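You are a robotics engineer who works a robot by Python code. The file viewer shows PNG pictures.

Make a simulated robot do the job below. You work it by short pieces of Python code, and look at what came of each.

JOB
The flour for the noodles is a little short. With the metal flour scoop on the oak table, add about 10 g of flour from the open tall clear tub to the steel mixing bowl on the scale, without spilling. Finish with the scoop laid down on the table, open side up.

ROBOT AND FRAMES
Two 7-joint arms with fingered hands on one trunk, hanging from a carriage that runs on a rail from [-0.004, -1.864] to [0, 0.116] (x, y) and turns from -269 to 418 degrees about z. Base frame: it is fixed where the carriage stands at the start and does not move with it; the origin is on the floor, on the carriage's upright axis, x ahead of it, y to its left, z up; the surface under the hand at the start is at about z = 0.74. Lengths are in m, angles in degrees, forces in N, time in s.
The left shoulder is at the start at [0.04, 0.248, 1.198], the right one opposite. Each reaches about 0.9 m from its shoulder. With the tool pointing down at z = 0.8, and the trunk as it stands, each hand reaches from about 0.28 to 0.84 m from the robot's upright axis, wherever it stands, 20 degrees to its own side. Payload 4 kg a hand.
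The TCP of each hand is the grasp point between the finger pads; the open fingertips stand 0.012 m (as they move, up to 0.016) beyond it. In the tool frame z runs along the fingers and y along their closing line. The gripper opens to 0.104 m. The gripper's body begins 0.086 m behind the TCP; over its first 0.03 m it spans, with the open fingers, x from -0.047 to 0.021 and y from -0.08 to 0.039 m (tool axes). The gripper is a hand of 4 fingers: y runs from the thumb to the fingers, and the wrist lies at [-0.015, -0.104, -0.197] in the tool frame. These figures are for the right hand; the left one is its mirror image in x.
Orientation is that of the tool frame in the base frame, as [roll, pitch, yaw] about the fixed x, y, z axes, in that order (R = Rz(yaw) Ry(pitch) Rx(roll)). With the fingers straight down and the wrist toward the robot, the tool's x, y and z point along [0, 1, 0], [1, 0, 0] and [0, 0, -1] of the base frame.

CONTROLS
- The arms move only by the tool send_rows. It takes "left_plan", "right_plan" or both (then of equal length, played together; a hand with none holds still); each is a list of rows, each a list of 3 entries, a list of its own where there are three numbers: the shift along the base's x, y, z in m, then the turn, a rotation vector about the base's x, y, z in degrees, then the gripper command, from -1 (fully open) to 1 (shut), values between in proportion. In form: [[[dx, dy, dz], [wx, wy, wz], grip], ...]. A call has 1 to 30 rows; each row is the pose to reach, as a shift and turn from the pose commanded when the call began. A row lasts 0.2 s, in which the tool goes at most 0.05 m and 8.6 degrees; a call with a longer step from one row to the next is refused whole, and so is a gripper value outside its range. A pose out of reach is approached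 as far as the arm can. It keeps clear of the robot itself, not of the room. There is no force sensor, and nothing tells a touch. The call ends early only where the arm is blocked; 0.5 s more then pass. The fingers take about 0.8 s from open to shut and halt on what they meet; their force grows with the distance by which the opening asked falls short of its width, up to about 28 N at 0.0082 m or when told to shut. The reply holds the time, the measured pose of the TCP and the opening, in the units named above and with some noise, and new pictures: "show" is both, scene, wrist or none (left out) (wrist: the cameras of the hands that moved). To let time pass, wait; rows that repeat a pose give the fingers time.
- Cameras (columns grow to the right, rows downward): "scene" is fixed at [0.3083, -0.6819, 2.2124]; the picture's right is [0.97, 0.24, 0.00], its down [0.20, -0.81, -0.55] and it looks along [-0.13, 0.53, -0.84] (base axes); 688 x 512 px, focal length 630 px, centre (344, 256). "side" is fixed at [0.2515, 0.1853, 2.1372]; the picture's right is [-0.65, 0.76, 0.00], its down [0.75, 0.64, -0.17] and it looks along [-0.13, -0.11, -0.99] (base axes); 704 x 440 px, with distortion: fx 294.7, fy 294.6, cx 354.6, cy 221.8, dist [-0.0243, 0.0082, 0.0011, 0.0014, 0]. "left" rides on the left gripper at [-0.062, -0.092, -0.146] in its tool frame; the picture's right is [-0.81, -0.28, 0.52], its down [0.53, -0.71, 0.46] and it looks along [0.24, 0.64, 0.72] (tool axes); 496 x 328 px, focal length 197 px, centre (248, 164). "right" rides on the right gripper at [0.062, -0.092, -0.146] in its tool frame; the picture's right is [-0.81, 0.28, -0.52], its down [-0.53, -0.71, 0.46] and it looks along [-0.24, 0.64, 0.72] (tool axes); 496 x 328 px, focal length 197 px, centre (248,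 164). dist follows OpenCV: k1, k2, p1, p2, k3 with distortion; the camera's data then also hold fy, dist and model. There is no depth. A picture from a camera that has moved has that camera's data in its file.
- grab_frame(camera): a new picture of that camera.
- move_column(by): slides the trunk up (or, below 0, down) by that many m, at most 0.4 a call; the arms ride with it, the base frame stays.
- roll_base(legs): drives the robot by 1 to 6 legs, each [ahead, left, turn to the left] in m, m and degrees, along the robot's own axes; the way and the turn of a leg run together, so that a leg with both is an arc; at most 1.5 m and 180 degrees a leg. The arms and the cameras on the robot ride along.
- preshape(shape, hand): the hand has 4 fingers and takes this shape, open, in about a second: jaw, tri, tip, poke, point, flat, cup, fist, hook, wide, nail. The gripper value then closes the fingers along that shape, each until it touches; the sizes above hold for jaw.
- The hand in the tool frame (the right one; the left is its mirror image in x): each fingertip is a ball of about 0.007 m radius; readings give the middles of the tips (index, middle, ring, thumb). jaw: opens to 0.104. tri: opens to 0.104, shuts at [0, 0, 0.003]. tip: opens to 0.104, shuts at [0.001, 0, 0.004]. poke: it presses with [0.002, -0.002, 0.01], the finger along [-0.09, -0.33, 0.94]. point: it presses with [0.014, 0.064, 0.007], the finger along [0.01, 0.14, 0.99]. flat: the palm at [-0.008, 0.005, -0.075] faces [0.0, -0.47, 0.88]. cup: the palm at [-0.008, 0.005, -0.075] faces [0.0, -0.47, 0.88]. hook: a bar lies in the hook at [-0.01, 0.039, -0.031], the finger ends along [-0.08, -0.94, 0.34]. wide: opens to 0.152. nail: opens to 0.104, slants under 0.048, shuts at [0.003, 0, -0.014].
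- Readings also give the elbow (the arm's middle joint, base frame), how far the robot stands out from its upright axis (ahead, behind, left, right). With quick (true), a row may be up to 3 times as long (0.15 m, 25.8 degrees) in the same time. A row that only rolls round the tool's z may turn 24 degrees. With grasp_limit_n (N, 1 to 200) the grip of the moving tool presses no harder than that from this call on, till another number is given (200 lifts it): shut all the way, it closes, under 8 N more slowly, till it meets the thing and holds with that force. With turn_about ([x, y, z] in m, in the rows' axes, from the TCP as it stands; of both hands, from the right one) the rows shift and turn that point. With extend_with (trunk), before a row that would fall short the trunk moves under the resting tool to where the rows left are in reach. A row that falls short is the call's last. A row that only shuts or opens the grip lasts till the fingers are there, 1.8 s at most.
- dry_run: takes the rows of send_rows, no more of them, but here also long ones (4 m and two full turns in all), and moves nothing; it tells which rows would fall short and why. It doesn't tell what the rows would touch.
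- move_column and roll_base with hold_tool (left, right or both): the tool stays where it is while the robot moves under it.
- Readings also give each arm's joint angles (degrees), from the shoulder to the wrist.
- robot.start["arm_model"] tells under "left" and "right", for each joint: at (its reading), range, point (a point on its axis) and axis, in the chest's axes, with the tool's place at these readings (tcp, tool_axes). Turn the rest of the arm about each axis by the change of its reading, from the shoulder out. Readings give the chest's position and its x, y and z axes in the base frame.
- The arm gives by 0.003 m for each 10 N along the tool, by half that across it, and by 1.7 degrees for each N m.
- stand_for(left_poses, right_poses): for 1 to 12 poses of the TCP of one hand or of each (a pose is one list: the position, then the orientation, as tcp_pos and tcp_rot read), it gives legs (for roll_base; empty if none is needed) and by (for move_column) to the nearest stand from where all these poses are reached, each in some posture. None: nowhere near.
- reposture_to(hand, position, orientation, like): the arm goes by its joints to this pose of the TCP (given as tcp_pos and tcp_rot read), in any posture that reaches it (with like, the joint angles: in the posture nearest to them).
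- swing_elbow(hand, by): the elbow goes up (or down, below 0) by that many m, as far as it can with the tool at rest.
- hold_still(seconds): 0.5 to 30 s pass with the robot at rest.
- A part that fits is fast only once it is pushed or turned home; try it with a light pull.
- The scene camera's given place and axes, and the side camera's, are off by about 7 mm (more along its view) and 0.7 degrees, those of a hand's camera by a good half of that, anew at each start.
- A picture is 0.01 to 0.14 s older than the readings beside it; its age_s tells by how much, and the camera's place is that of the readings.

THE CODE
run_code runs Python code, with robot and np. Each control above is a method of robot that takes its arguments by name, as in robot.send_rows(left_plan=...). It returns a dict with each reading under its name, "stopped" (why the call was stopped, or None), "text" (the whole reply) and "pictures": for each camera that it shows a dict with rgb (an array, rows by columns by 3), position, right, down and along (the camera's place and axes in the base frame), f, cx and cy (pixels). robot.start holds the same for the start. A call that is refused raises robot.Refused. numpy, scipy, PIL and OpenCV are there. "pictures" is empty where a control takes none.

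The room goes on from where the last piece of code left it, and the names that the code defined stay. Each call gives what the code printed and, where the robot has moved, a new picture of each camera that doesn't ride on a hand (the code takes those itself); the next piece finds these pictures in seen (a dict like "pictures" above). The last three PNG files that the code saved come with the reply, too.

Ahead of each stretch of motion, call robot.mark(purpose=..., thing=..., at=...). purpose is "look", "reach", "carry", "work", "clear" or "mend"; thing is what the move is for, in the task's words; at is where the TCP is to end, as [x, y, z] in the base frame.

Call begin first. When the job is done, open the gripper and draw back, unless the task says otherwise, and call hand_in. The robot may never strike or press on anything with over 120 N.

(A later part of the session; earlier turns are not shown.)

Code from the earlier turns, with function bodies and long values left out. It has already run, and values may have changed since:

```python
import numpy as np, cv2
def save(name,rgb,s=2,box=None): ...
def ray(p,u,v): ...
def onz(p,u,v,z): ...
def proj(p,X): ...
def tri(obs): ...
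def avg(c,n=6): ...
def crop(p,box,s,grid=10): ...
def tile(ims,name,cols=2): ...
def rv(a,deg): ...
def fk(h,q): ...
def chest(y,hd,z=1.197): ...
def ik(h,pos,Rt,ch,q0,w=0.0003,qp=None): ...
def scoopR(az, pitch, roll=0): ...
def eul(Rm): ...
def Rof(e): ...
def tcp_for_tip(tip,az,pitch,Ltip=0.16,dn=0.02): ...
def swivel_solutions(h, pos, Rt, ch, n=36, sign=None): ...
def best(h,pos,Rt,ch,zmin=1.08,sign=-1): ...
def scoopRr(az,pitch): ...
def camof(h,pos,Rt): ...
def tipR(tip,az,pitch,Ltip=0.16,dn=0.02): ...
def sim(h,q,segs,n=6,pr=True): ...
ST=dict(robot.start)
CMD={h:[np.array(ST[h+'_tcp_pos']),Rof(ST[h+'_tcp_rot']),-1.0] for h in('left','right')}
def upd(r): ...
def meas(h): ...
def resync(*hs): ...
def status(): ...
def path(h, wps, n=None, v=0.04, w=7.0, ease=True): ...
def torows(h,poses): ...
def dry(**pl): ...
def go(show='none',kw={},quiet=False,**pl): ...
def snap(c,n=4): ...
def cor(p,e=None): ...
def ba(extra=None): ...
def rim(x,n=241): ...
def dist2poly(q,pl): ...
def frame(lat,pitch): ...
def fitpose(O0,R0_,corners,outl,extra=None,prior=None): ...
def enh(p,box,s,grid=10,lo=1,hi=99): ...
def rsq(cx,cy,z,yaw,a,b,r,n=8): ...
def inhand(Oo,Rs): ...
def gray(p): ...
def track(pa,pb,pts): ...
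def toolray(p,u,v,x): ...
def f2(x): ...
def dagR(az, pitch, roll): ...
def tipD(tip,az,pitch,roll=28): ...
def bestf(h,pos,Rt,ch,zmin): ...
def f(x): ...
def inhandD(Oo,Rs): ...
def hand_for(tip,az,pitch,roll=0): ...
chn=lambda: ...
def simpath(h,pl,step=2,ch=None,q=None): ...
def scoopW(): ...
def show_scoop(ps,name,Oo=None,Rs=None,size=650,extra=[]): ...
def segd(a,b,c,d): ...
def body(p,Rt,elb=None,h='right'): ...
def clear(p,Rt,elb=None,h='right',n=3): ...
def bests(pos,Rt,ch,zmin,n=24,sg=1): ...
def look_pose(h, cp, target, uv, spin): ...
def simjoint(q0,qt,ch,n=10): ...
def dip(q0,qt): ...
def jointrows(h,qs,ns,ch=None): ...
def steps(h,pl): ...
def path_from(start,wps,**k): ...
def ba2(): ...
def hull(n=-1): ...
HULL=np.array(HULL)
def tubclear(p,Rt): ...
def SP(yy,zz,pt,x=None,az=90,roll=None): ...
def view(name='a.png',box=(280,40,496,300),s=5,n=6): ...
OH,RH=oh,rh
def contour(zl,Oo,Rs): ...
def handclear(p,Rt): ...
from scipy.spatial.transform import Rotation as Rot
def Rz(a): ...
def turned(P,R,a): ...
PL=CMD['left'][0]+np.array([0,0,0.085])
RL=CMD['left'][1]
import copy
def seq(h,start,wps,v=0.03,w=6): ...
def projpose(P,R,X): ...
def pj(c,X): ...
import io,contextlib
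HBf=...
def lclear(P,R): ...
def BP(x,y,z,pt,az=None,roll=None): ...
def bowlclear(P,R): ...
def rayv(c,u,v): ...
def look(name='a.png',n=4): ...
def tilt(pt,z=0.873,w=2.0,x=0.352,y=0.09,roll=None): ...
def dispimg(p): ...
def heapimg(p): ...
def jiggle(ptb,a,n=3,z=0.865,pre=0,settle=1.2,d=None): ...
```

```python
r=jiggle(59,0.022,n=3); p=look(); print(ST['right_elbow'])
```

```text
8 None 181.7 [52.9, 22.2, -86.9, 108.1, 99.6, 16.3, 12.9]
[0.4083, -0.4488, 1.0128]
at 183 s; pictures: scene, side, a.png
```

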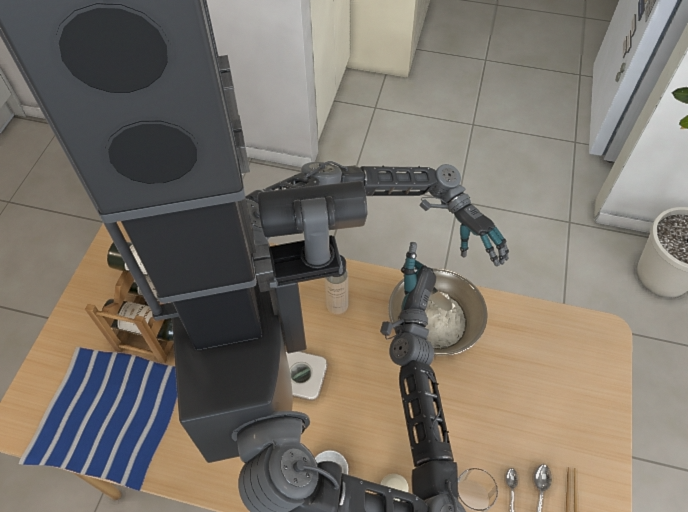

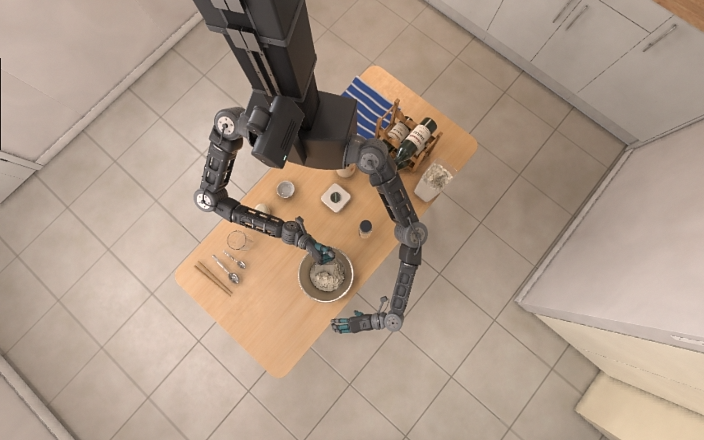

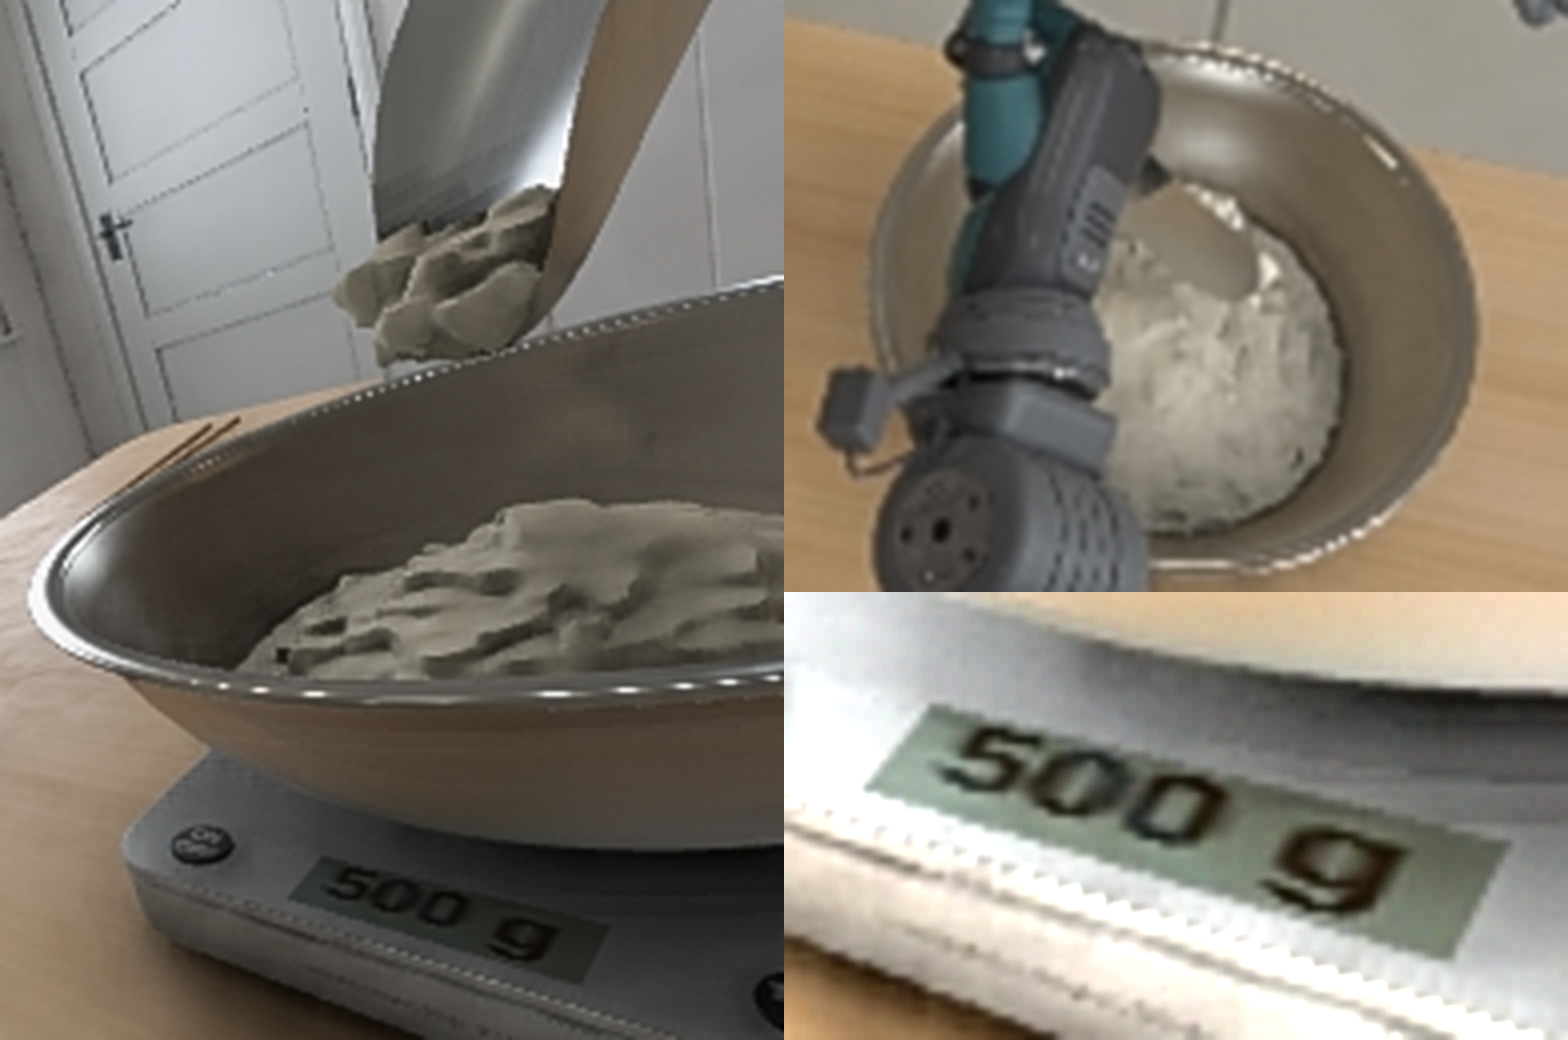

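```python
w=[BP(0.352,0.09,0.885,35),BP(0.354,0.09,0.93,10),BP(0.36,0.088,1.0,-10,az=26)]
pl=path('right',w,v=0.025,w=6); print(len(pl)); simpath('right',pl,step=3)
for x in w: print(bowlclear(x[0],x[1]),clear(x[0],x[1],None))
robot.mark(purpose='carry',thing='scoop with the leftover flour',at=[float(x) for x in w[-1][0]])
r=go(right=pl); p=look()
```

```text
15
2 [ 52.  23. -90. 110.  89.  20.  13.] 0.0 34 elb [ 0.41 -0.45  1.01] wr [ 0.29 -0.12  0.98] cam [ 0.22 -0.1   1.03]
5 [ 53.  23. -97. 109.  73.  29.  10.] 0.0 35 elb [ 0.41 -0.45  1.01] wr [ 0.27 -0.13  0.94] cam [ 0.19 -0.12  0.98]
8 [  54.   21. -103.  106.   61.   36.    4.] 0.0 38 elb [ 0.41 -0.44  1.01] wr [ 0.26 -0.14  0.91] cam [ 0.17 -0.13  0.93]
11 [  55.   21. -103.  104.   53.   37.   -5.] 0.0 40 elb [ 0.41 -0.44  1.01] wr [ 0.27 -0.13  0.91] cam [ 0.18 -0.12  0.91]
14 [  56.   20. -103.  103.   50.   37.  -10.] 0.0 41 elb [ 0.41 -0.43  1.02] wr [ 0.27 -0.12  0.91] cam [ 0.18 -0.11  0.9 ]
{'hand': np.float64(0.089), 'scoop': np.float64(0.098), 'wrist': np.float64(0.112), 'cam': np.float64(0.175), 'zmin': np.float64(0.901)} [(0.097, 'fist', 'bottle'), (0.129, 'hand', 'bottle'), (0.189, 'cam', 'bottle')]
{'hand': np.float64(0.069), 'scoop': np.float64(0.102), 'wrist': np.float64(0.095), 'cam': np.float64(0.149), 'zmin': np.float64(0.864)} [(0.073, 'fist', 'bottle'), (0.116, 'hand', 'bottle'), (0.187, 'cam', 'bottle')]
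{'hand': np.float64(0.081), 'scoop': np.float64(0.13), 'wrist': np.float64(0.086), 'cam': np.float64(0.122), 'zmin': np.float64(0.87)} [(0.064, 'fist', 'bottle'), (0.11, 'hand', 'bottle'), (0.172, 'cam', 'bottle')]
t 186.4 stopped None base [-0.0073, -0.2659, 26.6] chest [-0.0007, -0.2684, 1.1994]
left [0.4317 0.2692 0.8388] [145.5, 12.3, 52.3] w 0.1036 q [46.7, 43.9, -52.0, 50.3, 140.5, -65.2, -85.7] elb [0.0072, 0.2427, 1.0416] err [-0.002  -0.0016 -0.0003] [ 0.1  0.1 -0.1]
right [0.161  0.0631 0.9671] [103.5, 11.0, -155.1] w 0.0002 q [54.6, 19.6, -101.3, 103.0, 47.8, 35.7, -8.3] elb [0.4098, -0.4339, 1.0117] err [0.0011 0.0016 0.0011] [0.  0.1 0.3]
at 186 s; pictures: scene, side, a.png
```

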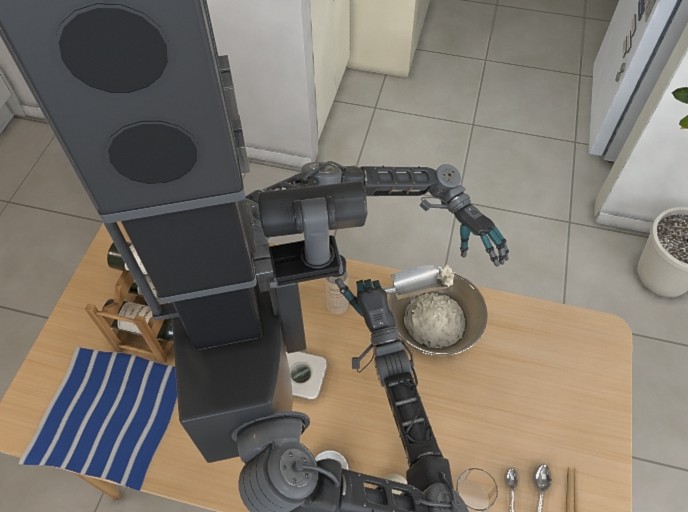

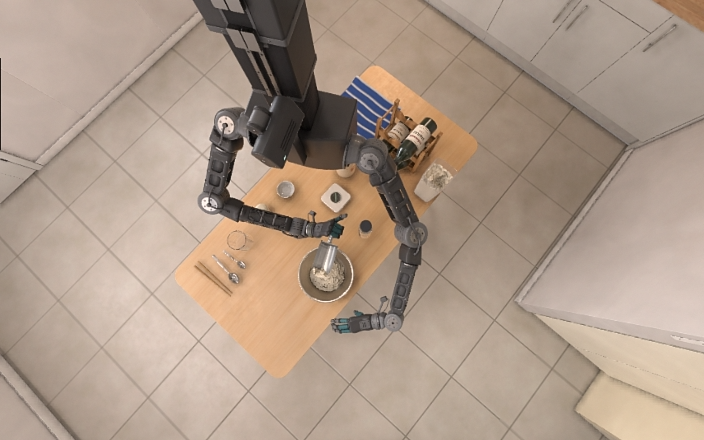

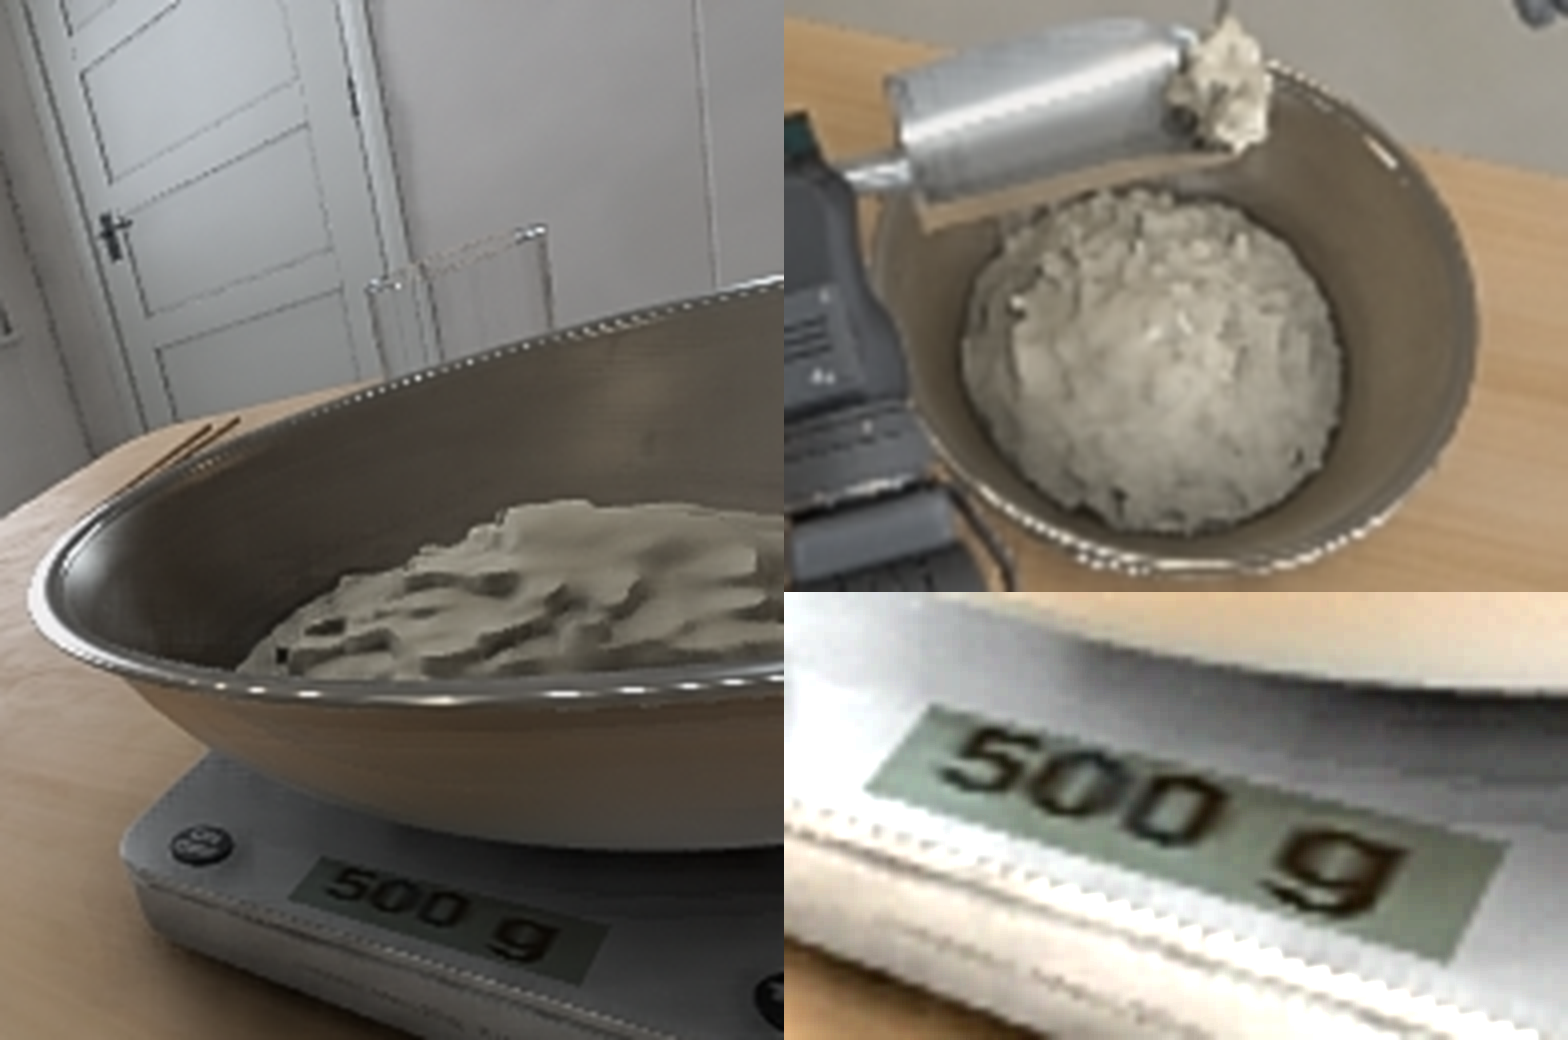

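```python
print([ (j['range']) for j in robot.start['arm_model']['right']['joints']] if 'joints' in robot.start['arm_model']['right'] else robot.start['arm_model']['right'].keys())
SAVE=copy.deepcopy(CMD)
PA2,RA2,_=SP(0.19,1.175,-22)
cR=turned(PA2,RA2,-79.3); cL=turned(PL,RL,-79.3)
plR=path('right',[BP(0.375,0.083,1.08,-17,az=19),cR+(1.0,)],n=12)
qa=simpath('right',plR,step=3)
ch=chest(-0.2681,105.3)
q0=np.array([81.5,17.5,-106.6,115.0,102.1,40.4,-50.1])
for azx,ro in [(90,-14),(110,-14),(90,0)]:
    print(azx,ro)
    w=[SP(0.185,1.08,5),SP(0.183,1.015,35,az=90+(azx-90)*0.4,roll=-14+(ro+14)*0.3),SP(0.18,0.985,60,az=90+(azx-90)*0.7,roll=-14+(ro+14)*0.6),SP(0.177,0.975,80,az=azx,roll=ro),SP(0.175,0.975,100,az=azx,roll=ro)]
    pl=seq('right',(PA2,RA2),w,v=0.03,w=7)
    simpath('right',pl,step=3,ch=ch,q=q0.copy())
    for x in w: print(tubclear(x[0],x[1]),handclear(x[0],x[1]),clear(x[0],x[1],np.array([0.22,0.14,1.08]),n=2))
```

```text
dict_keys(['at', 'range', 'point', 'axis', 'slides', 'tcp', 'tool_axes'])
2 [ 53.  20. -97. 106.  50.  31. -14.] 0.0 38 elb [ 0.41 -0.44  1.01] wr [ 0.27 -0.12  0.94] cam [ 0.18 -0.1   0.92]
5 [ 51.  20. -89. 110.  53.  22. -22.] 0.0 34 elb [ 0.4  -0.44  1.  ] wr [ 0.27 -0.11  0.99] cam [ 0.19 -0.08  0.96]
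8 [ 47.  19. -79. 113.  55.  12. -29.] 0.0 31 elb [ 0.39 -0.44  0.99] wr [ 0.28 -0.11  1.03] cam [ 0.2  -0.07  1.  ]
11 [ 43.  17. -72. 115.  56.   5. -32.] 0.0 29 elb [ 0.38 -0.44  0.97] wr [ 0.28 -0.11  1.06] cam [ 0.2  -0.07  1.03]
90 -14
2 [  80.   17. -106.  116.  104.   41.  -51.] 0.0 28 elb [0.21 0.16 1.13] wr [-0.11  0.03  1.05] cam [-0.16 -0.05  1.03]
5 [  74.   16. -103.  118.  113.   45.  -46.] 0.0 26 elb [0.21 0.15 1.1 ] wr [-0.11 -0.    1.04] cam [-0.16 -0.08  1.05]
8 [ 71.  17. -98. 119. 125.  46. -39.] 0.0 25 elb [0.21 0.14 1.09] wr [-0.11 -0.    1.06] cam [-0.16 -0.07  1.09]
11 [ 70.  19. -92. 120. 141.  45. -31.] 0.0 23 elb [0.22 0.14 1.09] wr [-0.11  0.01  1.09] cam [-0.16 -0.04  1.15]
14 [ 72.  21. -85. 117. 158.  41. -23.] 0.0 6 elb [0.23 0.15 1.1 ] wr [-0.11  0.06  1.13] cam [-0.16  0.02  1.2 ]
17 [ 101.   21. -107.  110.  164.   39.   22.] 0.001 0 elb [0.23 0.16 1.25] wr [-0.11  0.11  1.15] cam [-0.16  0.11  1.23]
20 [ 110.   18. -116.  105.  164.   32.   45.] 0.0 0 elb [0.22 0.15 1.29] wr [-0.11  0.15  1.16] cam [-0.16  0.16  1.24]
21 [ 111.   18. -116.  105.  164.   32.   46.] 0.0 0 elb [0.22 0.15 1.3 ] wr [-0.11  0.15  1.17] cam [-0.16  0.16  1.24]
[75.6, 78.1] 129.8 [(0.056, 'fore', 'bottle'), (0.07, 'wrist', 'neck')]
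[33.6, 34.1] 123.4 [(0.07, 'fore', 'bottle'), (0.102, 'wrist', 'neck')]
[26.9, 20.7] 118.0 [(0.085, 'fore', 'bottle'), (0.142, 'fist', 'post')]
[64.0, 16.7] 122.4 [(0.097, 'fore', 'bottle'), (0.164, 'fist', 'post')]
[17.2, 15.6] 116.2 [(0.107, 'fore', 'bottle'), (0.19, 'fist', 'post')]
110 -14
2 [  80.   17. -106.  116.  104.   41.  -51.] 0.0 28 elb [0.21 0.16 1.14] wr [-0.11  0.03  1.05] cam [-0.16 -0.05  1.03]
5 [  75.   16. -104.  117.  113.   45.  -47.] 0.0 27 elb [0.21 0.15 1.11] wr [-0.11 -0.    1.04] cam [-0.16 -0.08  1.04]
8 [ 73.  20. -99. 120. 119.  41. -33.] 0.0 24 elb [0.23 0.15 1.1 ] wr [-0.09  0.01  1.06] cam [-0.14 -0.07  1.09]
11 [ 73.  25. -94. 121. 130.  34. -19.] 0.0 23 elb [0.25 0.15 1.1 ] wr [-0.08  0.04  1.09] cam [-0.12 -0.03  1.14]
14 [ 75.  28. -88. 117. 143.  23.  -7.] 0.0 21 elb [0.27 0.15 1.12] wr [-0.08  0.09  1.12] cam [-0.12  0.04  1.19]
17 [ 81.  27. -88. 107. 158.   9.   5.] 0.0 6 elb [0.27 0.16 1.15] wr [-0.09  0.15  1.15] cam [-0.13  0.12  1.22]
20 [ 89.  24. -94.  97. 164.   2.  19.] 0.0 0 elb [0.25 0.16 1.19] wr [-0.1   0.2   1.16] cam [-0.16  0.19  1.24]
22 [ 90.  23. -95.  95. 164.   0.  23.] 0.0 0 elb [0.24 0.16 1.19] wr [-0.11  0.21  1.17] cam [-0.16  0.2   1.24]
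[75.6, 78.1] 129.8 [(0.056, 'fore', 'bottle'), (0.07, 'wrist', 'neck')]
[32.6, 33.8] 122.1 [(0.069, 'fore', 'bottle'), (0.112, 'wrist', 'neck')]
[24.1, 21.8] 117.7 [(0.088, 'fore', 'bottle'), (0.145, 'fist', 'post')]
[33.7, 46.0, 22.5] 122.6 [(0.102, 'fore', 'bottle'), (0.164, 'fist', 'post')]
[18.9, 17.8] 116.2 [(0.11, 'fore', 'bottle'), (0.185, 'fist', 'post')]
90 0
2 [  80.   17. -106.  116.  104.   41.  -51.] 0.0 28 elb [0.21 0.16 1.14] wr [-0.11  0.03  1.05] cam [-0.16 -0.05  1.03]
5 [  75.   16. -104.  117.  113.   45.  -47.] 0.0 27 elb [0.21 0.15 1.11] wr [-0.11 -0.    1.04] cam [-0.16 -0.08  1.04]
8 [ 70.  16. -99. 118. 121.  48. -39.] 0.0 26 elb [0.21 0.14 1.08] wr [-0.11 -0.01  1.05] cam [-0.16 -0.08  1.08]
11 [ 67.  17. -92. 119. 133.  50. -32.] 0.0 25 elb [0.21 0.14 1.07] wr [-0.11 -0.    1.08] cam [-0.17 -0.05  1.13]
14 [ 66.  17. -85. 118. 148.  52. -26.] 0.0 16 elb [0.22 0.14 1.07] wr [-0.12  0.03  1.11] cam [-0.17 -0.    1.18]
17 [ 60.  15. -73. 113. 164.  53. -28.] 0.014 0 elb [0.21 0.12 1.04] wr [-0.12  0.06  1.14] cam [-0.18  0.06  1.22]
20 [ 87.  20. -98. 107. 164.  50.  17.] 0.304 0 elb [0.22 0.16 1.18] wr [-0.12  0.12  1.13] cam [-0.18  0.13  1.24]
22 [ 140.   -9. -147.  105.  164.   45.   93.] 0.238 0 elb [0.1  0.03 1.43] wr [-0.11  0.15  1.17] cam [-0.18  0.14  1.24]
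[75.6, 78.1] 129.8 [(0.056, 'fore', 'bottle'), (0.07, 'wrist', 'neck')]
[34.1, 34.6] 122.3 [(0.066, 'fore', 'bottle'), (0.092, 'wrist', 'neck')]
[27.9, 17.8] 116.2 [(0.08, 'fore', 'bottle'), (0.129, 'wrist', 'neck')]
[68.9, 12.1] 120.5 [(0.093, 'fore', 'bottle'), (0.165, 'fist', 'post')]
[28.4, 10.6] 116.8 [(0.105, 'fore', 'bottle'), (0.191, 'fist', 'post')]
at 186 s; pictures: none, as the robot has not moved
```

```python
print(robot.start['arm_model']['right']['range'])
out=[]
for hd in [90,97,105.3,115]:
    ch=chest(-0.2681,hd)
    st=turned(PA2,RA2,hd-105.3)
    for azx,ro in [(90,-14),(100,-14),(90,-30),(90,-45),(110,-14),(75,-45),(75,-60),(60,-75)]:
        def L(f,y,z,pt): return SP(y,z,pt,x=-0.264,az=90+(azx-90)*f,roll=-14+(ro+14)*f)
        w=[L(0,0.185,1.10,0),L(0.4,0.183,1.02,35),L(0.7,0.18,0.99,60),L(1,0.177,0.98,85)]
        pl=seq('right',st,w,v=0.03,w=7)
        with contextlib.redirect_stdout(io.StringIO()) as f:
            qe=simpath('right',pl,step=1,ch=ch,q=q0.copy())
        lines=f.getvalue().strip().split('\n')
        mar=min(int(l.split(']')[1].split()[1]) for l in lines); err=max(float(l.split(']')[1].split()[0]) for l in lines)
        print(hd,azx,ro,qe.round(),mar,err,lines[-1].split('elb')[1][:20],tubclear(w[-1][0],w[-1][1]))
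```

```text
[[-66.0, 170.0], [-23.0, 147.0], [-147.0, 147.0], [2.0, 144.0], [-164.0, 164.0], [-115.0, 115.0], [-172.0, 172.0]]
90 90 -14 [ 92.   4. -97.  97. 164.  28.  12.] 0 0.0  [0.24 0.1  1.2 ] wr [18.7]
90 100 -14 [ 85.   6. -91.  94. 164.  12.   5.] 0 0.0  [0.25 0.1  1.17] wr [35.6, 18.3]
90 90 -30 [ 85.   5. -91.  91. 164.   3.   5.] 0 0.0  [0.25 0.1  1.17] wr [31.3, 17.5]
90 90 -45 [ 83.   3. -87.  82. 164. -19.   3.] 0 0.0  [0.23 0.1  1.16] wr [26.7, 60.2, 19.0]
90 110 -14 [ 81.   6. -86.  90. 146.  -4.  18.] 18 0.0  [0.25 0.09 1.15] wr [28.9, 18.9]
90 75 -45 [ 87.   4. -92.  90. 164.   4.   7.] 0 0.0  [0.24 0.1  1.18] wr [31.4, 16.6]
90 75 -60 [ 85.   2. -88.  81. 164. -19.   4.] 0 0.0  [0.23 0.1  1.17] wr [26.7, 64.4, 18.2]
90 60 -75 [ 86.   1. -89.  80. 164. -19.   6.] 0 0.0  [0.23 0.1  1.17] wr [26.4, 73.6, 17.4]
97 90 -14 [  96.   11. -101.  103.  164.   34.   16.] 0 0.0  [0.24 0.13 1.22] wr [18.7]
97 100 -14 [ 86.  14. -92. 101. 164.  17.   6.] 0 0.0  [0.25 0.13 1.18] wr [35.6, 18.3]
97 90 -30 [ 86.  14. -92.  98. 164.   9.   6.] 0 0.0  [0.25 0.13 1.18] wr [31.3, 17.5]
97 90 -45 [ 84.  12. -88.  90. 164. -14.   4.] 0 0.0  [0.24 0.13 1.16] wr [26.7, 60.2, 19.0]
97 110 -14 [ 83.  15. -88.  97. 156.   2.  11.] 8 0.0  [0.25 0.13 1.16] wr [28.9, 18.9]
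97 75 -45 [ 89.  13. -94.  97. 164.   9.   9.] 0 0.0  [0.25 0.13 1.19] wr [31.4, 16.6]
97 75 -60 [ 85.  12. -89.  89. 164. -14.   5.] 0 0.0  [0.24 0.13 1.17] wr [26.7, 64.4, 18.2]
97 60 -75 [ 87.  11. -90.  88. 164. -14.   7.] 0 0.0  [0.23 0.13 1.18] wr [26.4, 73.6, 17.4]
105.3 90 -14 [ 102.   19. -108.  111.  164.   40.   21.] 0 0.001  [0.22 0.16 1.25] wr [18.7]
105.3 100 -14 [ 88.  24. -94. 108. 164.  23.   7.] 0 0.0  [0.25 0.16 1.19] wr [35.6, 18.3]
105.3 90 -30 [ 88.  24. -93. 106. 164.  14.   7.] 0 0.0  [0.25 0.16 1.18] wr [31.3, 17.5]
105.3 90 -45 [ 84.  24. -88.  98. 164.  -8.   4.] 0 0.0  [0.25 0.16 1.17] wr [26.7, 60.2, 19.0]
105.3 110 -14 [ 84.  25. -89. 104. 163.   8.   5.] 1 0.0  [0.26 0.16 1.16] wr [28.9, 18.9]
105.3 75 -45 [ 91.  24. -96. 105. 164.  15.  10.] 0 0.0  [0.24 0.16 1.2 ] wr [31.4, 16.6]
105.3 75 -60 [ 86.  23. -90.  97. 164.  -8.   6.] 0 0.0  [0.24 0.16 1.18] wr [26.7, 64.4, 18.2]
105.3 60 -75 [ 88.  22. -91.  97. 162.  -8.  10.] 0 0.002  [0.24 0.16 1.18] wr [26.4, 73.6, 17.4]
115 90 -14 [ 114.   27. -120.  119.  164.   49.   31.] 0 0.002  [0.2  0.18 1.31] wr [18.7]
115 100 -14 [ 91.  37. -97. 117. 164.  29.   9.] 0 0.0  [0.24 0.2  1.2 ] wr [35.6, 18.3]
115 90 -30 [ 90.  37. -96. 115. 164.  20.   8.] 0 0.0  [0.25 0.2  1.2 ] wr [31.3, 17.5]
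115 90 -45 [ 85.  37. -89. 108. 164.  -2.   5.] 0 0.0  [0.25 0.2  1.17] wr [26.7, 60.2, 19.0]
115 110 -14 [ 84.  39. -90. 114. 164.  13.   4.] 0 0.0  [0.26 0.19 1.17] wr [28.9, 18.9]
115 75 -45 [ 94.  36. -99. 114. 164.  21.  12.] 0 0.001  [0.24 0.2  1.21] wr [31.4, 16.6]
115 75 -60 [ 88.  37. -91. 107. 164.  -2.   7.] 0 0.001  [0.24 0.2  1.18] wr [26.7, 64.4, 18.2]
115 60 -75 [ 89.  36. -92. 106. 147.  -3.  26.] 0 0.021  [0.24 0.2  1.19] wr [26.4, 73.6, 17.4]
at 186 s; pictures: none, as the robot has not moved
```

```python
robot.mark(purpose='carry',thing='scoop with the leftover flour back to the tub',at=[float(x) for x in cR[0]])
r=robot.swing_elbow(hand='right',by=0.09); upd(r); status()
plR=path('right',[BP(0.375,0.083,1.08,-17,az=19),cR+(1.0,)],n=12)
P0,R0,_=CMD['left']
Rm=Rot.from_rotvec(0.4*Rot.from_matrix(cL[1]@R0.T).as_rotvec()).as_matrix()@R0
plL=path('left',[(np.array([0.45,0.27,0.99]),Rm,-1.0),cL+(-1.0,)],n=12)
simpath('right',plR,step=3); simpath('left',plL,step=3); dry(right=plR,left=plL)
p=look()
```

```text
t 187.7 stopped None base [-0.0073, -0.2659, 26.6] chest [-0.0012, -0.269, 1.1998]
left [0.4315 0.2692 0.8387] [145.5, 12.3, 52.4] w 0.1036 q [46.7, 43.8, -52.0, 50.1, 140.5, -65.2, -85.9] elb [0.0129, 0.243, 1.0423] err [-0.0022 -0.0016 -0.0004] [0.1 0.1 0. ]
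right [0.1584 0.0619 0.9665] [103.5, 11.0, -155.1] w 0.0002 q [75.1, 11.4, -122.9, 102.8, 75.2, 53.6, -21.9] elb [0.4396, -0.3747, 1.102] err [-0.0015  0.0004  0.0005] [0.  0.1 0.3]
2 [  77.   13. -120.  106.   79.   50.  -28.] 0.0 27 elb [ 0.44 -0.38  1.11] wr [ 0.27 -0.12  0.94] cam [ 0.18 -0.1   0.92]
5 [  79.   15. -115.  110.   86.   46.  -38.] 0.0 32 elb [ 0.45 -0.39  1.12] wr [ 0.27 -0.11  0.99] cam [ 0.19 -0.08  0.96]
8 [  82.   16. -110.  113.   95.   42.  -46.] 0.0 31 elb [ 0.45 -0.39  1.14] wr [ 0.28 -0.11  1.03] cam [ 0.2  -0.07  1.  ]
11 [  84.   17. -108.  114.  101.   41.  -51.] 0.0 30 elb [ 0.46 -0.4   1.15] wr [ 0.28 -0.11  1.06] cam [ 0.2  -0.07  1.03]
2 [ 53.  46. -53.  53. 139. -70. -80.] 0.0 25 elb [0.01 0.26 1.07] wr [0.31 0.43 1.  ] cam [0.29 0.34 0.99]
5 [ 64.  44. -54.  49. 137. -80. -74.] 0.0 27 elb [0.04 0.26 1.11] wr [0.35 0.44 1.1 ] cam [0.31 0.36 1.08]
8 [ 71.  40. -55.  53. 137. -83. -67.] 0.0 27 elb [0.07 0.25 1.13] wr [0.39 0.4  1.17] cam [0.35 0.32 1.15]
11 [ 74.  36. -56.  58. 137. -81. -62.] 0.0 27 elb [0.09 0.25 1.14] wr [0.42 0.34 1.21] cam [0.37 0.26 1.19]
every row is in reach
left fingertips at the last pose, as now bent (base frame): [[0.511, 0.104, 1.148], [0.527, 0.111, 1.144], [0.541, 0.12, 1.145], [0.46, 0.184, 1.079]]
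right fingertips at the last pose, as now bent (base frame): [[0.214, 0.039, 1.107], [0.231, 0.036, 1.113], [0.246, 0.033, 1.123], [0.15, 0.062, 1.135]]
at 188 s; pictures: scene, side, a.png
```

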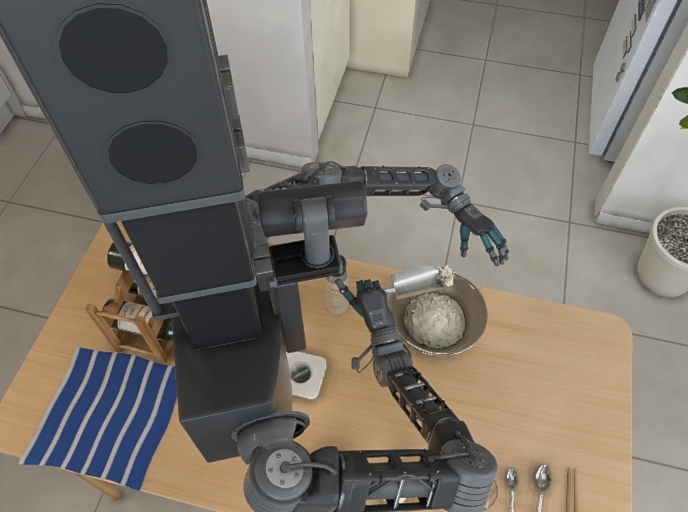

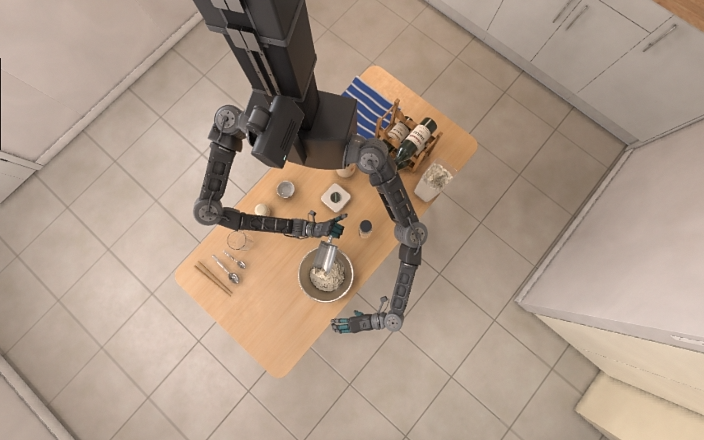

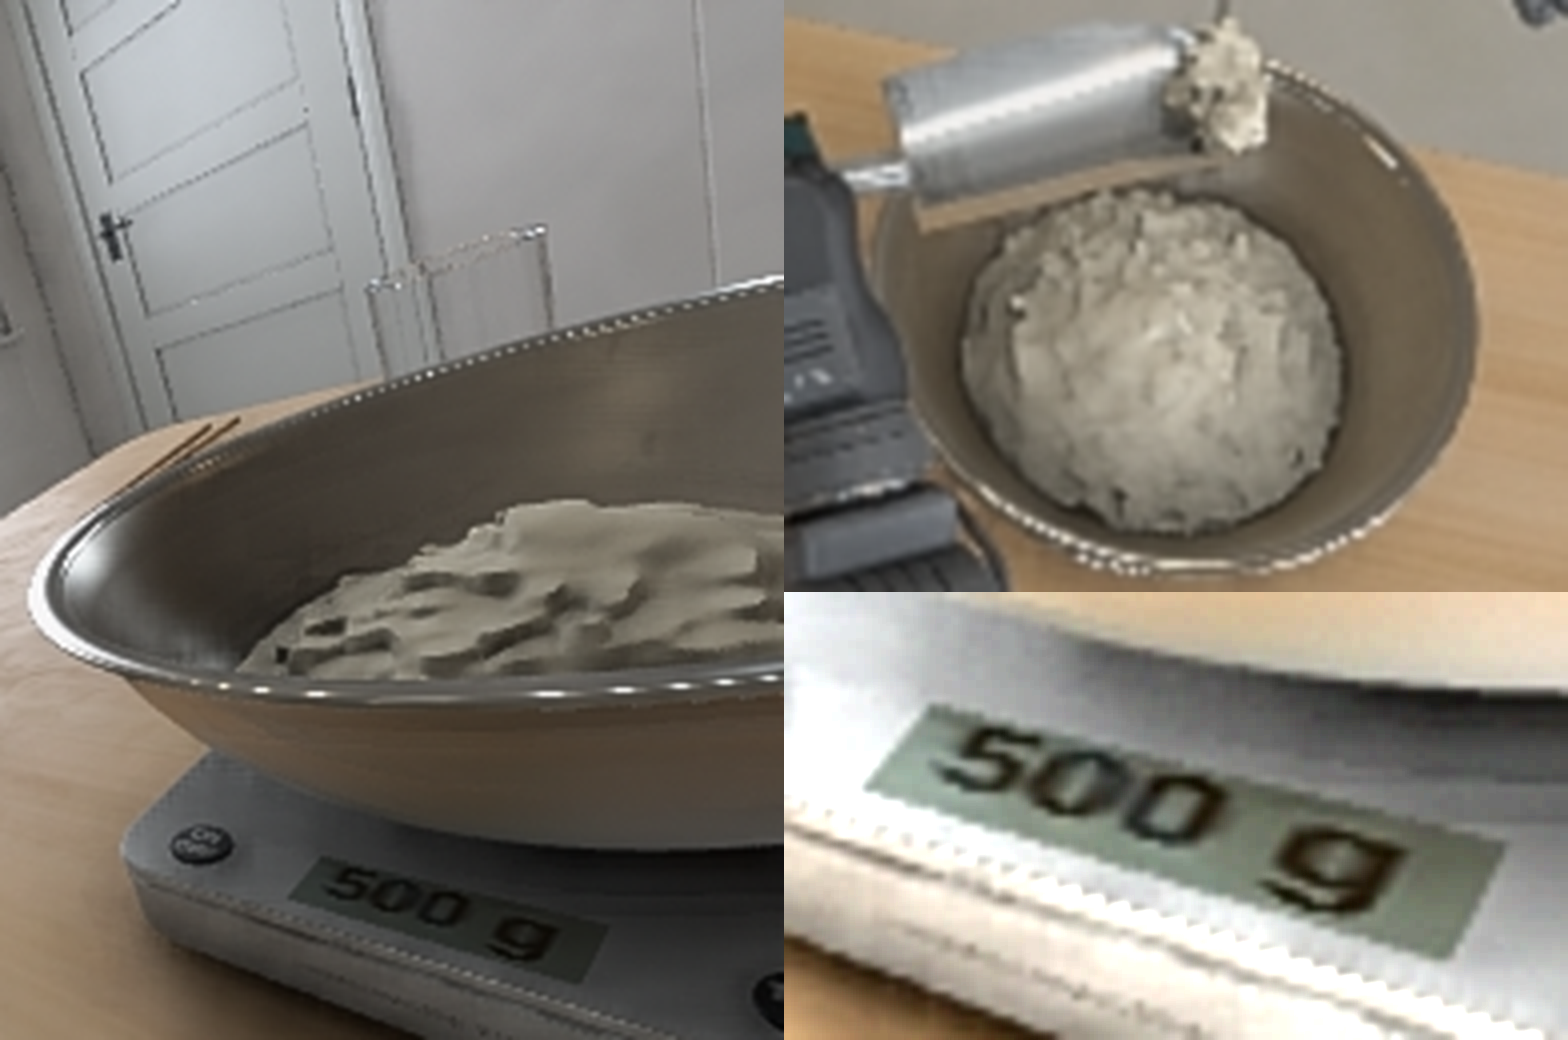

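```python
robot.mark(purpose='carry',thing='scoop with the leftover flour back to the tub',at=[float(x) for x in cR[0]])
r=go(right=plR,left=plL)
view('a.png',box=(250,0,496,328),s=3)
```

```text
t 190.5 stopped None base [-0.0073, -0.2659, 26.6] chest [0.0001, -0.2687, 1.1997]
left [0.4876 0.1469 1.1163] [143.6, 11.2, 28.2] w 0.1036 q [73.2, 36.3, -53.9, 58.8, 135.1, -81.6, -60.8] elb [0.0909, 0.2434, 1.1355] err [-0.0017  0.0002  0.0008] [0.2 0.1 0.3]
right [0.2131 0.1017 1.1027] [103.1, 23.0, -170.6] w 0.0002 q [78.6, 18.6, -103.1, 114.2, 97.9, 35.6, -51.3] elb [0.4551, -0.403, 1.13] err [0.0001 0.0004 0.0008] [0.1 0.1 0.2]
tip [0.4023 0.0729 1.1754] [-13.8403 -21.9169  10.8478] clear [507.2]
at 190 s; pictures: scene, side, a.png
```

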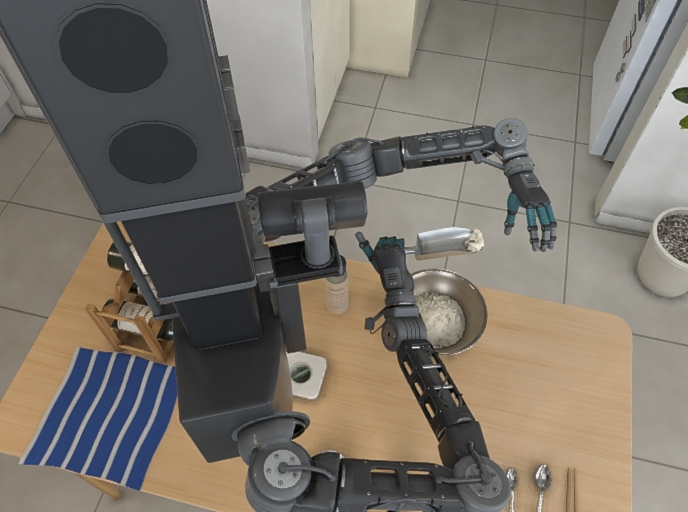

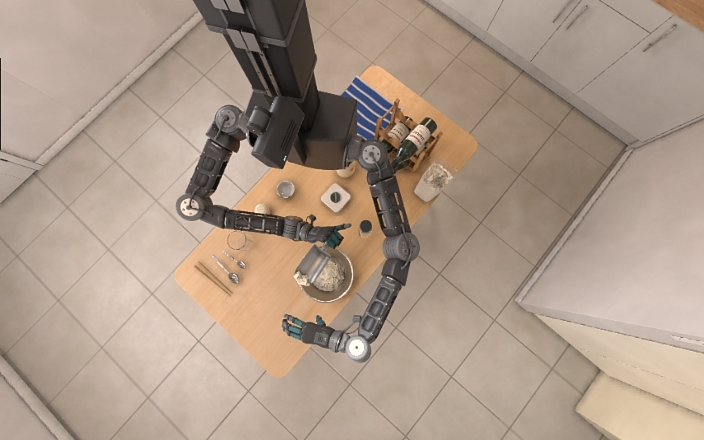

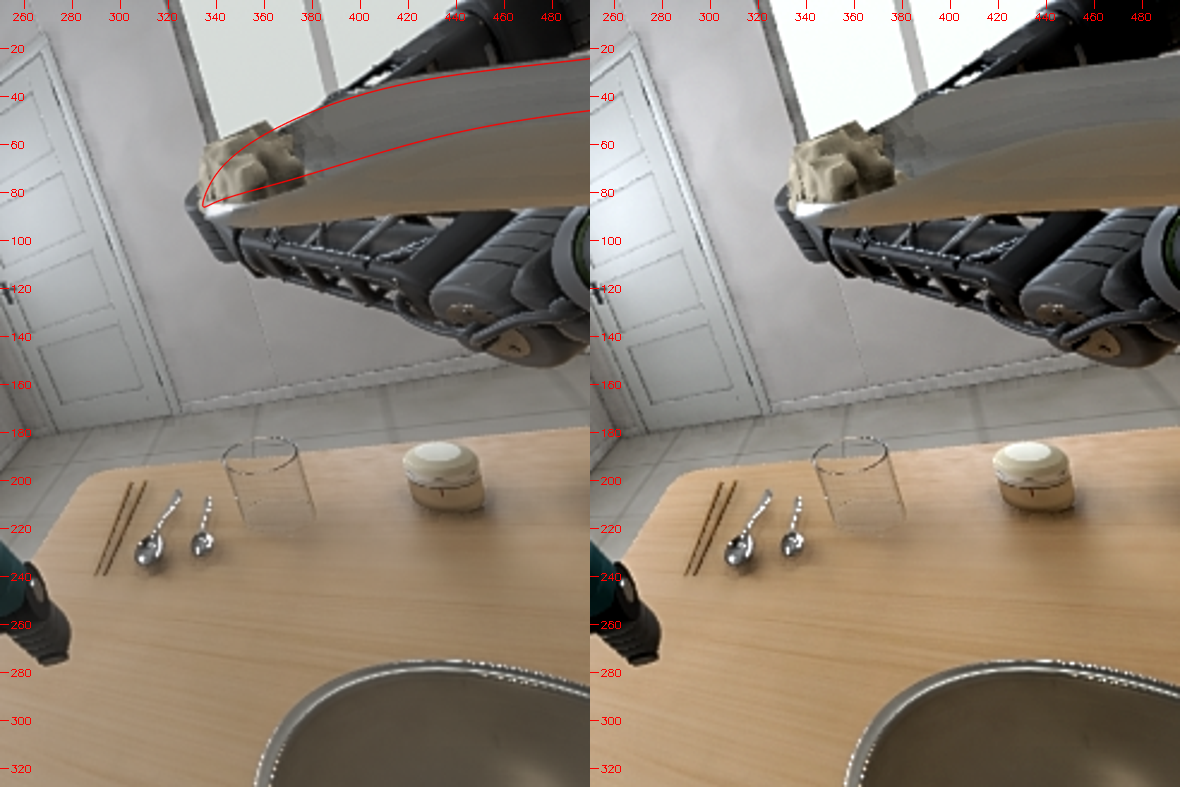

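```python
robot.mark(purpose='carry',thing='scoop with the leftover flour back to the tub',at=[float(x) for x in PA2])
r=robot.roll_base(legs=[[0,0,79.5]]); upd(r); resync('left','right'); status()
view('a.png',box=(280,0,496,328),s=4)
```

```text
t 194.1 stopped None base [0.001, -0.2669, 103.6] chest [-0.0002, -0.2688, 1.1997]
left [-0.3003  0.2977  1.1154] [143.5, 11.3, 105.3] w 0.1036 q [73.1, 36.4, -53.8, 58.8, 135.2, -81.5, -60.9] elb [-0.4832, -0.0707, 1.1352] err [0. 0. 0.] [0. 0. 0.]
right [-0.3146  0.0188  1.1017] [103.2, 23.0, -92.9] w 0.0002 q [78.6, 18.6, -103.1, 114.2, 97.8, 35.7, -51.3] elb [0.2311, 0.1474, 1.1277] err [0. 0. 0.] [0. 0. 0.]
tip [-0.2461  0.1975  1.1745] [-13.9395 -21.9146  88.5457] clear [128.1, 150.9]
at 194 s; pictures: scene, side, a.png
```

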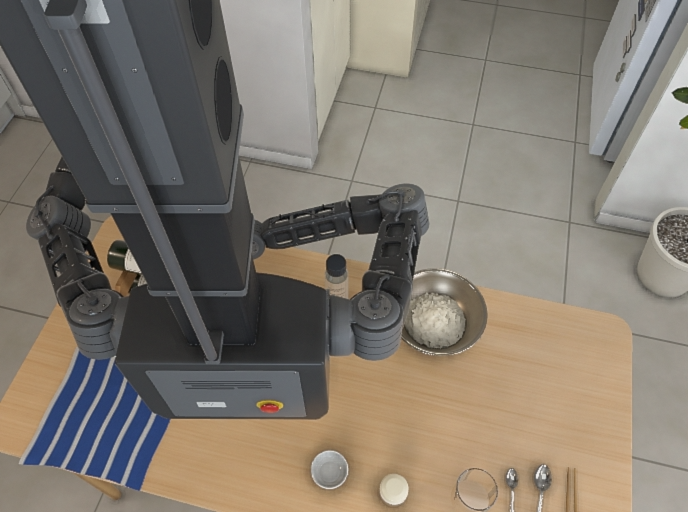

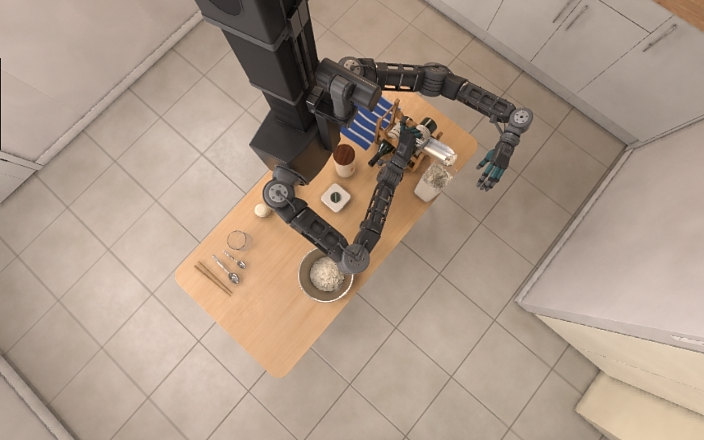

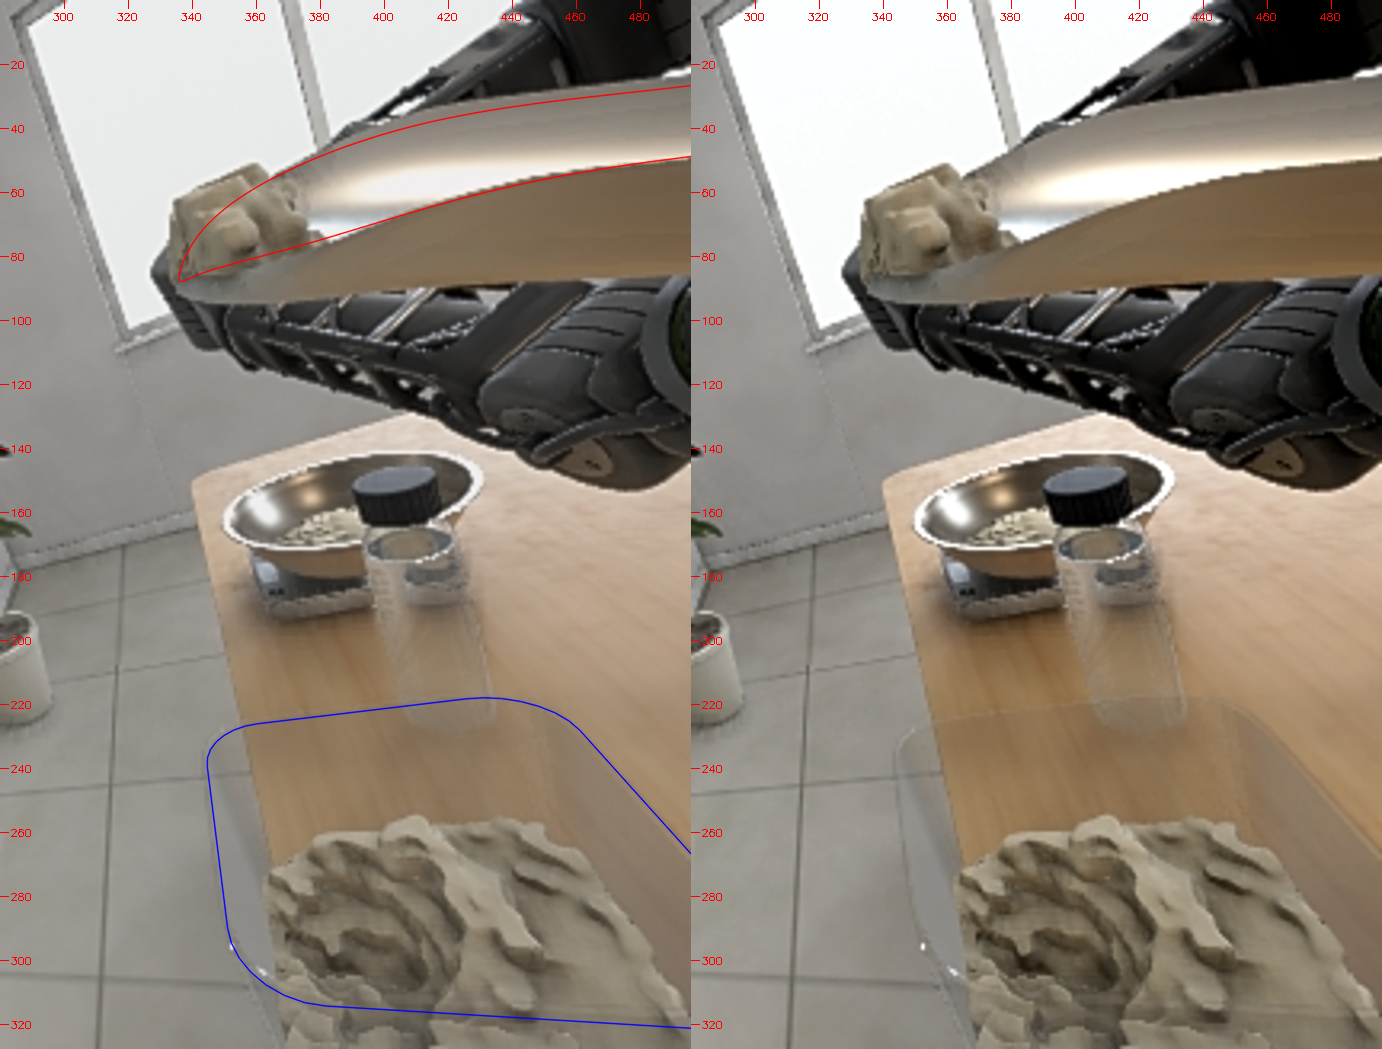

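```python
def L(f,y,z,pt,azx=100,ro=-14): return SP(y,z,pt,x=-0.264,az=90+(azx-90)*f,roll=-14+(ro+14)*f)
w=[L(0,0.187,1.10,0),L(0.4,0.183,1.02,35),L(0.7,0.18,0.99,60),L(1,0.177,0.98,85)]
pl=path('right',w,v=0.03,w=6.5); print(len(pl))
simpath('right',pl,step=2); dry(right=pl)
PLm,RLm=meas('left')[:2]
LW=np.vstack([PLm+HBf@RLm.T,[PLm+RLm@np.array([-0.062,-0.092,-0.146])]])
RB=np.array([[x,y,z] for x in np.linspace(-0.047,0.06,4) for y in np.linspace(-0.06,0.045,4) for z in np.linspace(-0.13,-0.005,4)])
for x in pl[::2]+[pl[-1]]:
    W=np.vstack([x[0]+RB@x[1].T,x[0]+(OH+HULL@RH.T)@x[1].T])
    print(tubclear(x[0],x[1]),round(np.linalg.norm(W[:,None]-LW[None],axis=2).min(),3),clear(x[0],x[1],np.array([0.23,0.147,1.09]),n=1))
```

```text
21
1 [  77.   18. -103.  115.  100.   36.  -51.] 0.0 29 elb [0.23 0.15 1.12] wr [-0.1   0.04  1.05] cam [-0.15 -0.03  1.03]
3 [  74.   16. -102.  115.  105.   38.  -51.] 0.0 29 elb [0.22 0.14 1.11] wr [-0.11  0.02  1.05] cam [-0.16 -0.06  1.03]
5 [  71.   15. -100.  115.  110.   39.  -47.] 0.0 29 elb [0.21 0.13 1.09] wr [-0.11  0.    1.05] cam [-0.16 -0.07  1.05]
7 [ 69.  16. -97. 117. 117.  39. -41.] 0.0 27 elb [0.22 0.13 1.08] wr [-0.11  0.    1.06] cam [-0.16 -0.07  1.07]
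9 [ 68.  18. -94. 119. 125.  38. -36.] 0.0 25 elb [0.23 0.13 1.08] wr [-0.1   0.01  1.07] cam [-0.15 -0.06  1.11]
11 [ 68.  19. -91. 119. 135.  37. -30.] 0.0 25 elb [0.24 0.13 1.08] wr [-0.1   0.02  1.09] cam [-0.15 -0.04  1.14]
13 [ 70.  21. -87. 118. 145.  33. -24.] 0.0 19 elb [0.24 0.14 1.09] wr [-0.1   0.05  1.11] cam [-0.14 -0.01  1.17]
15 [ 73.  22. -85. 115. 157.  29. -19.] 0.0 7 elb [0.25 0.14 1.11] wr [-0.1   0.08  1.13] cam [-0.14  0.04  1.2 ]
17 [ 80.  23. -89. 110. 164.  25.  -7.] 0.0 0 elb [0.25 0.15 1.15] wr [-0.1   0.11  1.15] cam [-0.15  0.09  1.22]
19 [ 86.  22. -93. 107. 164.  22.   5.] 0.0 0 elb [0.25 0.15 1.18] wr [-0.1   0.13  1.16] cam [-0.15  0.11  1.23]
20 [ 87.  22. -93. 107. 164.  22.   6.] 0.0 0 elb [0.25 0.15 1.18] wr [-0.1   0.13  1.16] cam [-0.15  0.12  1.23]
every row is in reach
right fingertips at the last pose, as now bent (base frame): [[-0.265, 0.168, 1.184], [-0.259, 0.17, 1.167], [-0.254, 0.177, 1.15], [-0.306, 0.205, 1.232]]
[127.5, 148.7] 0.095 [(0.066, 'fore', 'bottle')]
[121.0, 133.8] 0.093 [(0.064, 'fore', 'bottle')]
[99.2, 103.8] 0.089 [(0.063, 'fore', 'bottle')]
[72.0, 73.0] 0.086 [(0.064, 'fore', 'bottle')]
[53.4, 53.4] 0.09 [(0.07, 'fore', 'bottle')]
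[37.5, 37.5] 0.1 [(0.077, 'fore', 'bottle')]
[28.6, 28.7] 0.105 [(0.086, 'fore', 'bottle')]
[28.1, 23.6] 0.102 [(0.096, 'fore', 'bottle')]
[36.4, 20.7] 0.087 [(0.105, 'fore', 'bottle')]
[79.0, 18.8] 0.061 [(0.111, 'fore', 'bottle')]
[35.6, 18.3] 0.053 [(0.113, 'fore', 'bottle')]
[35.6, 18.3] 0.053 [(0.113, 'fore', 'bottle')]
at 194 s; pictures: scene, side
```

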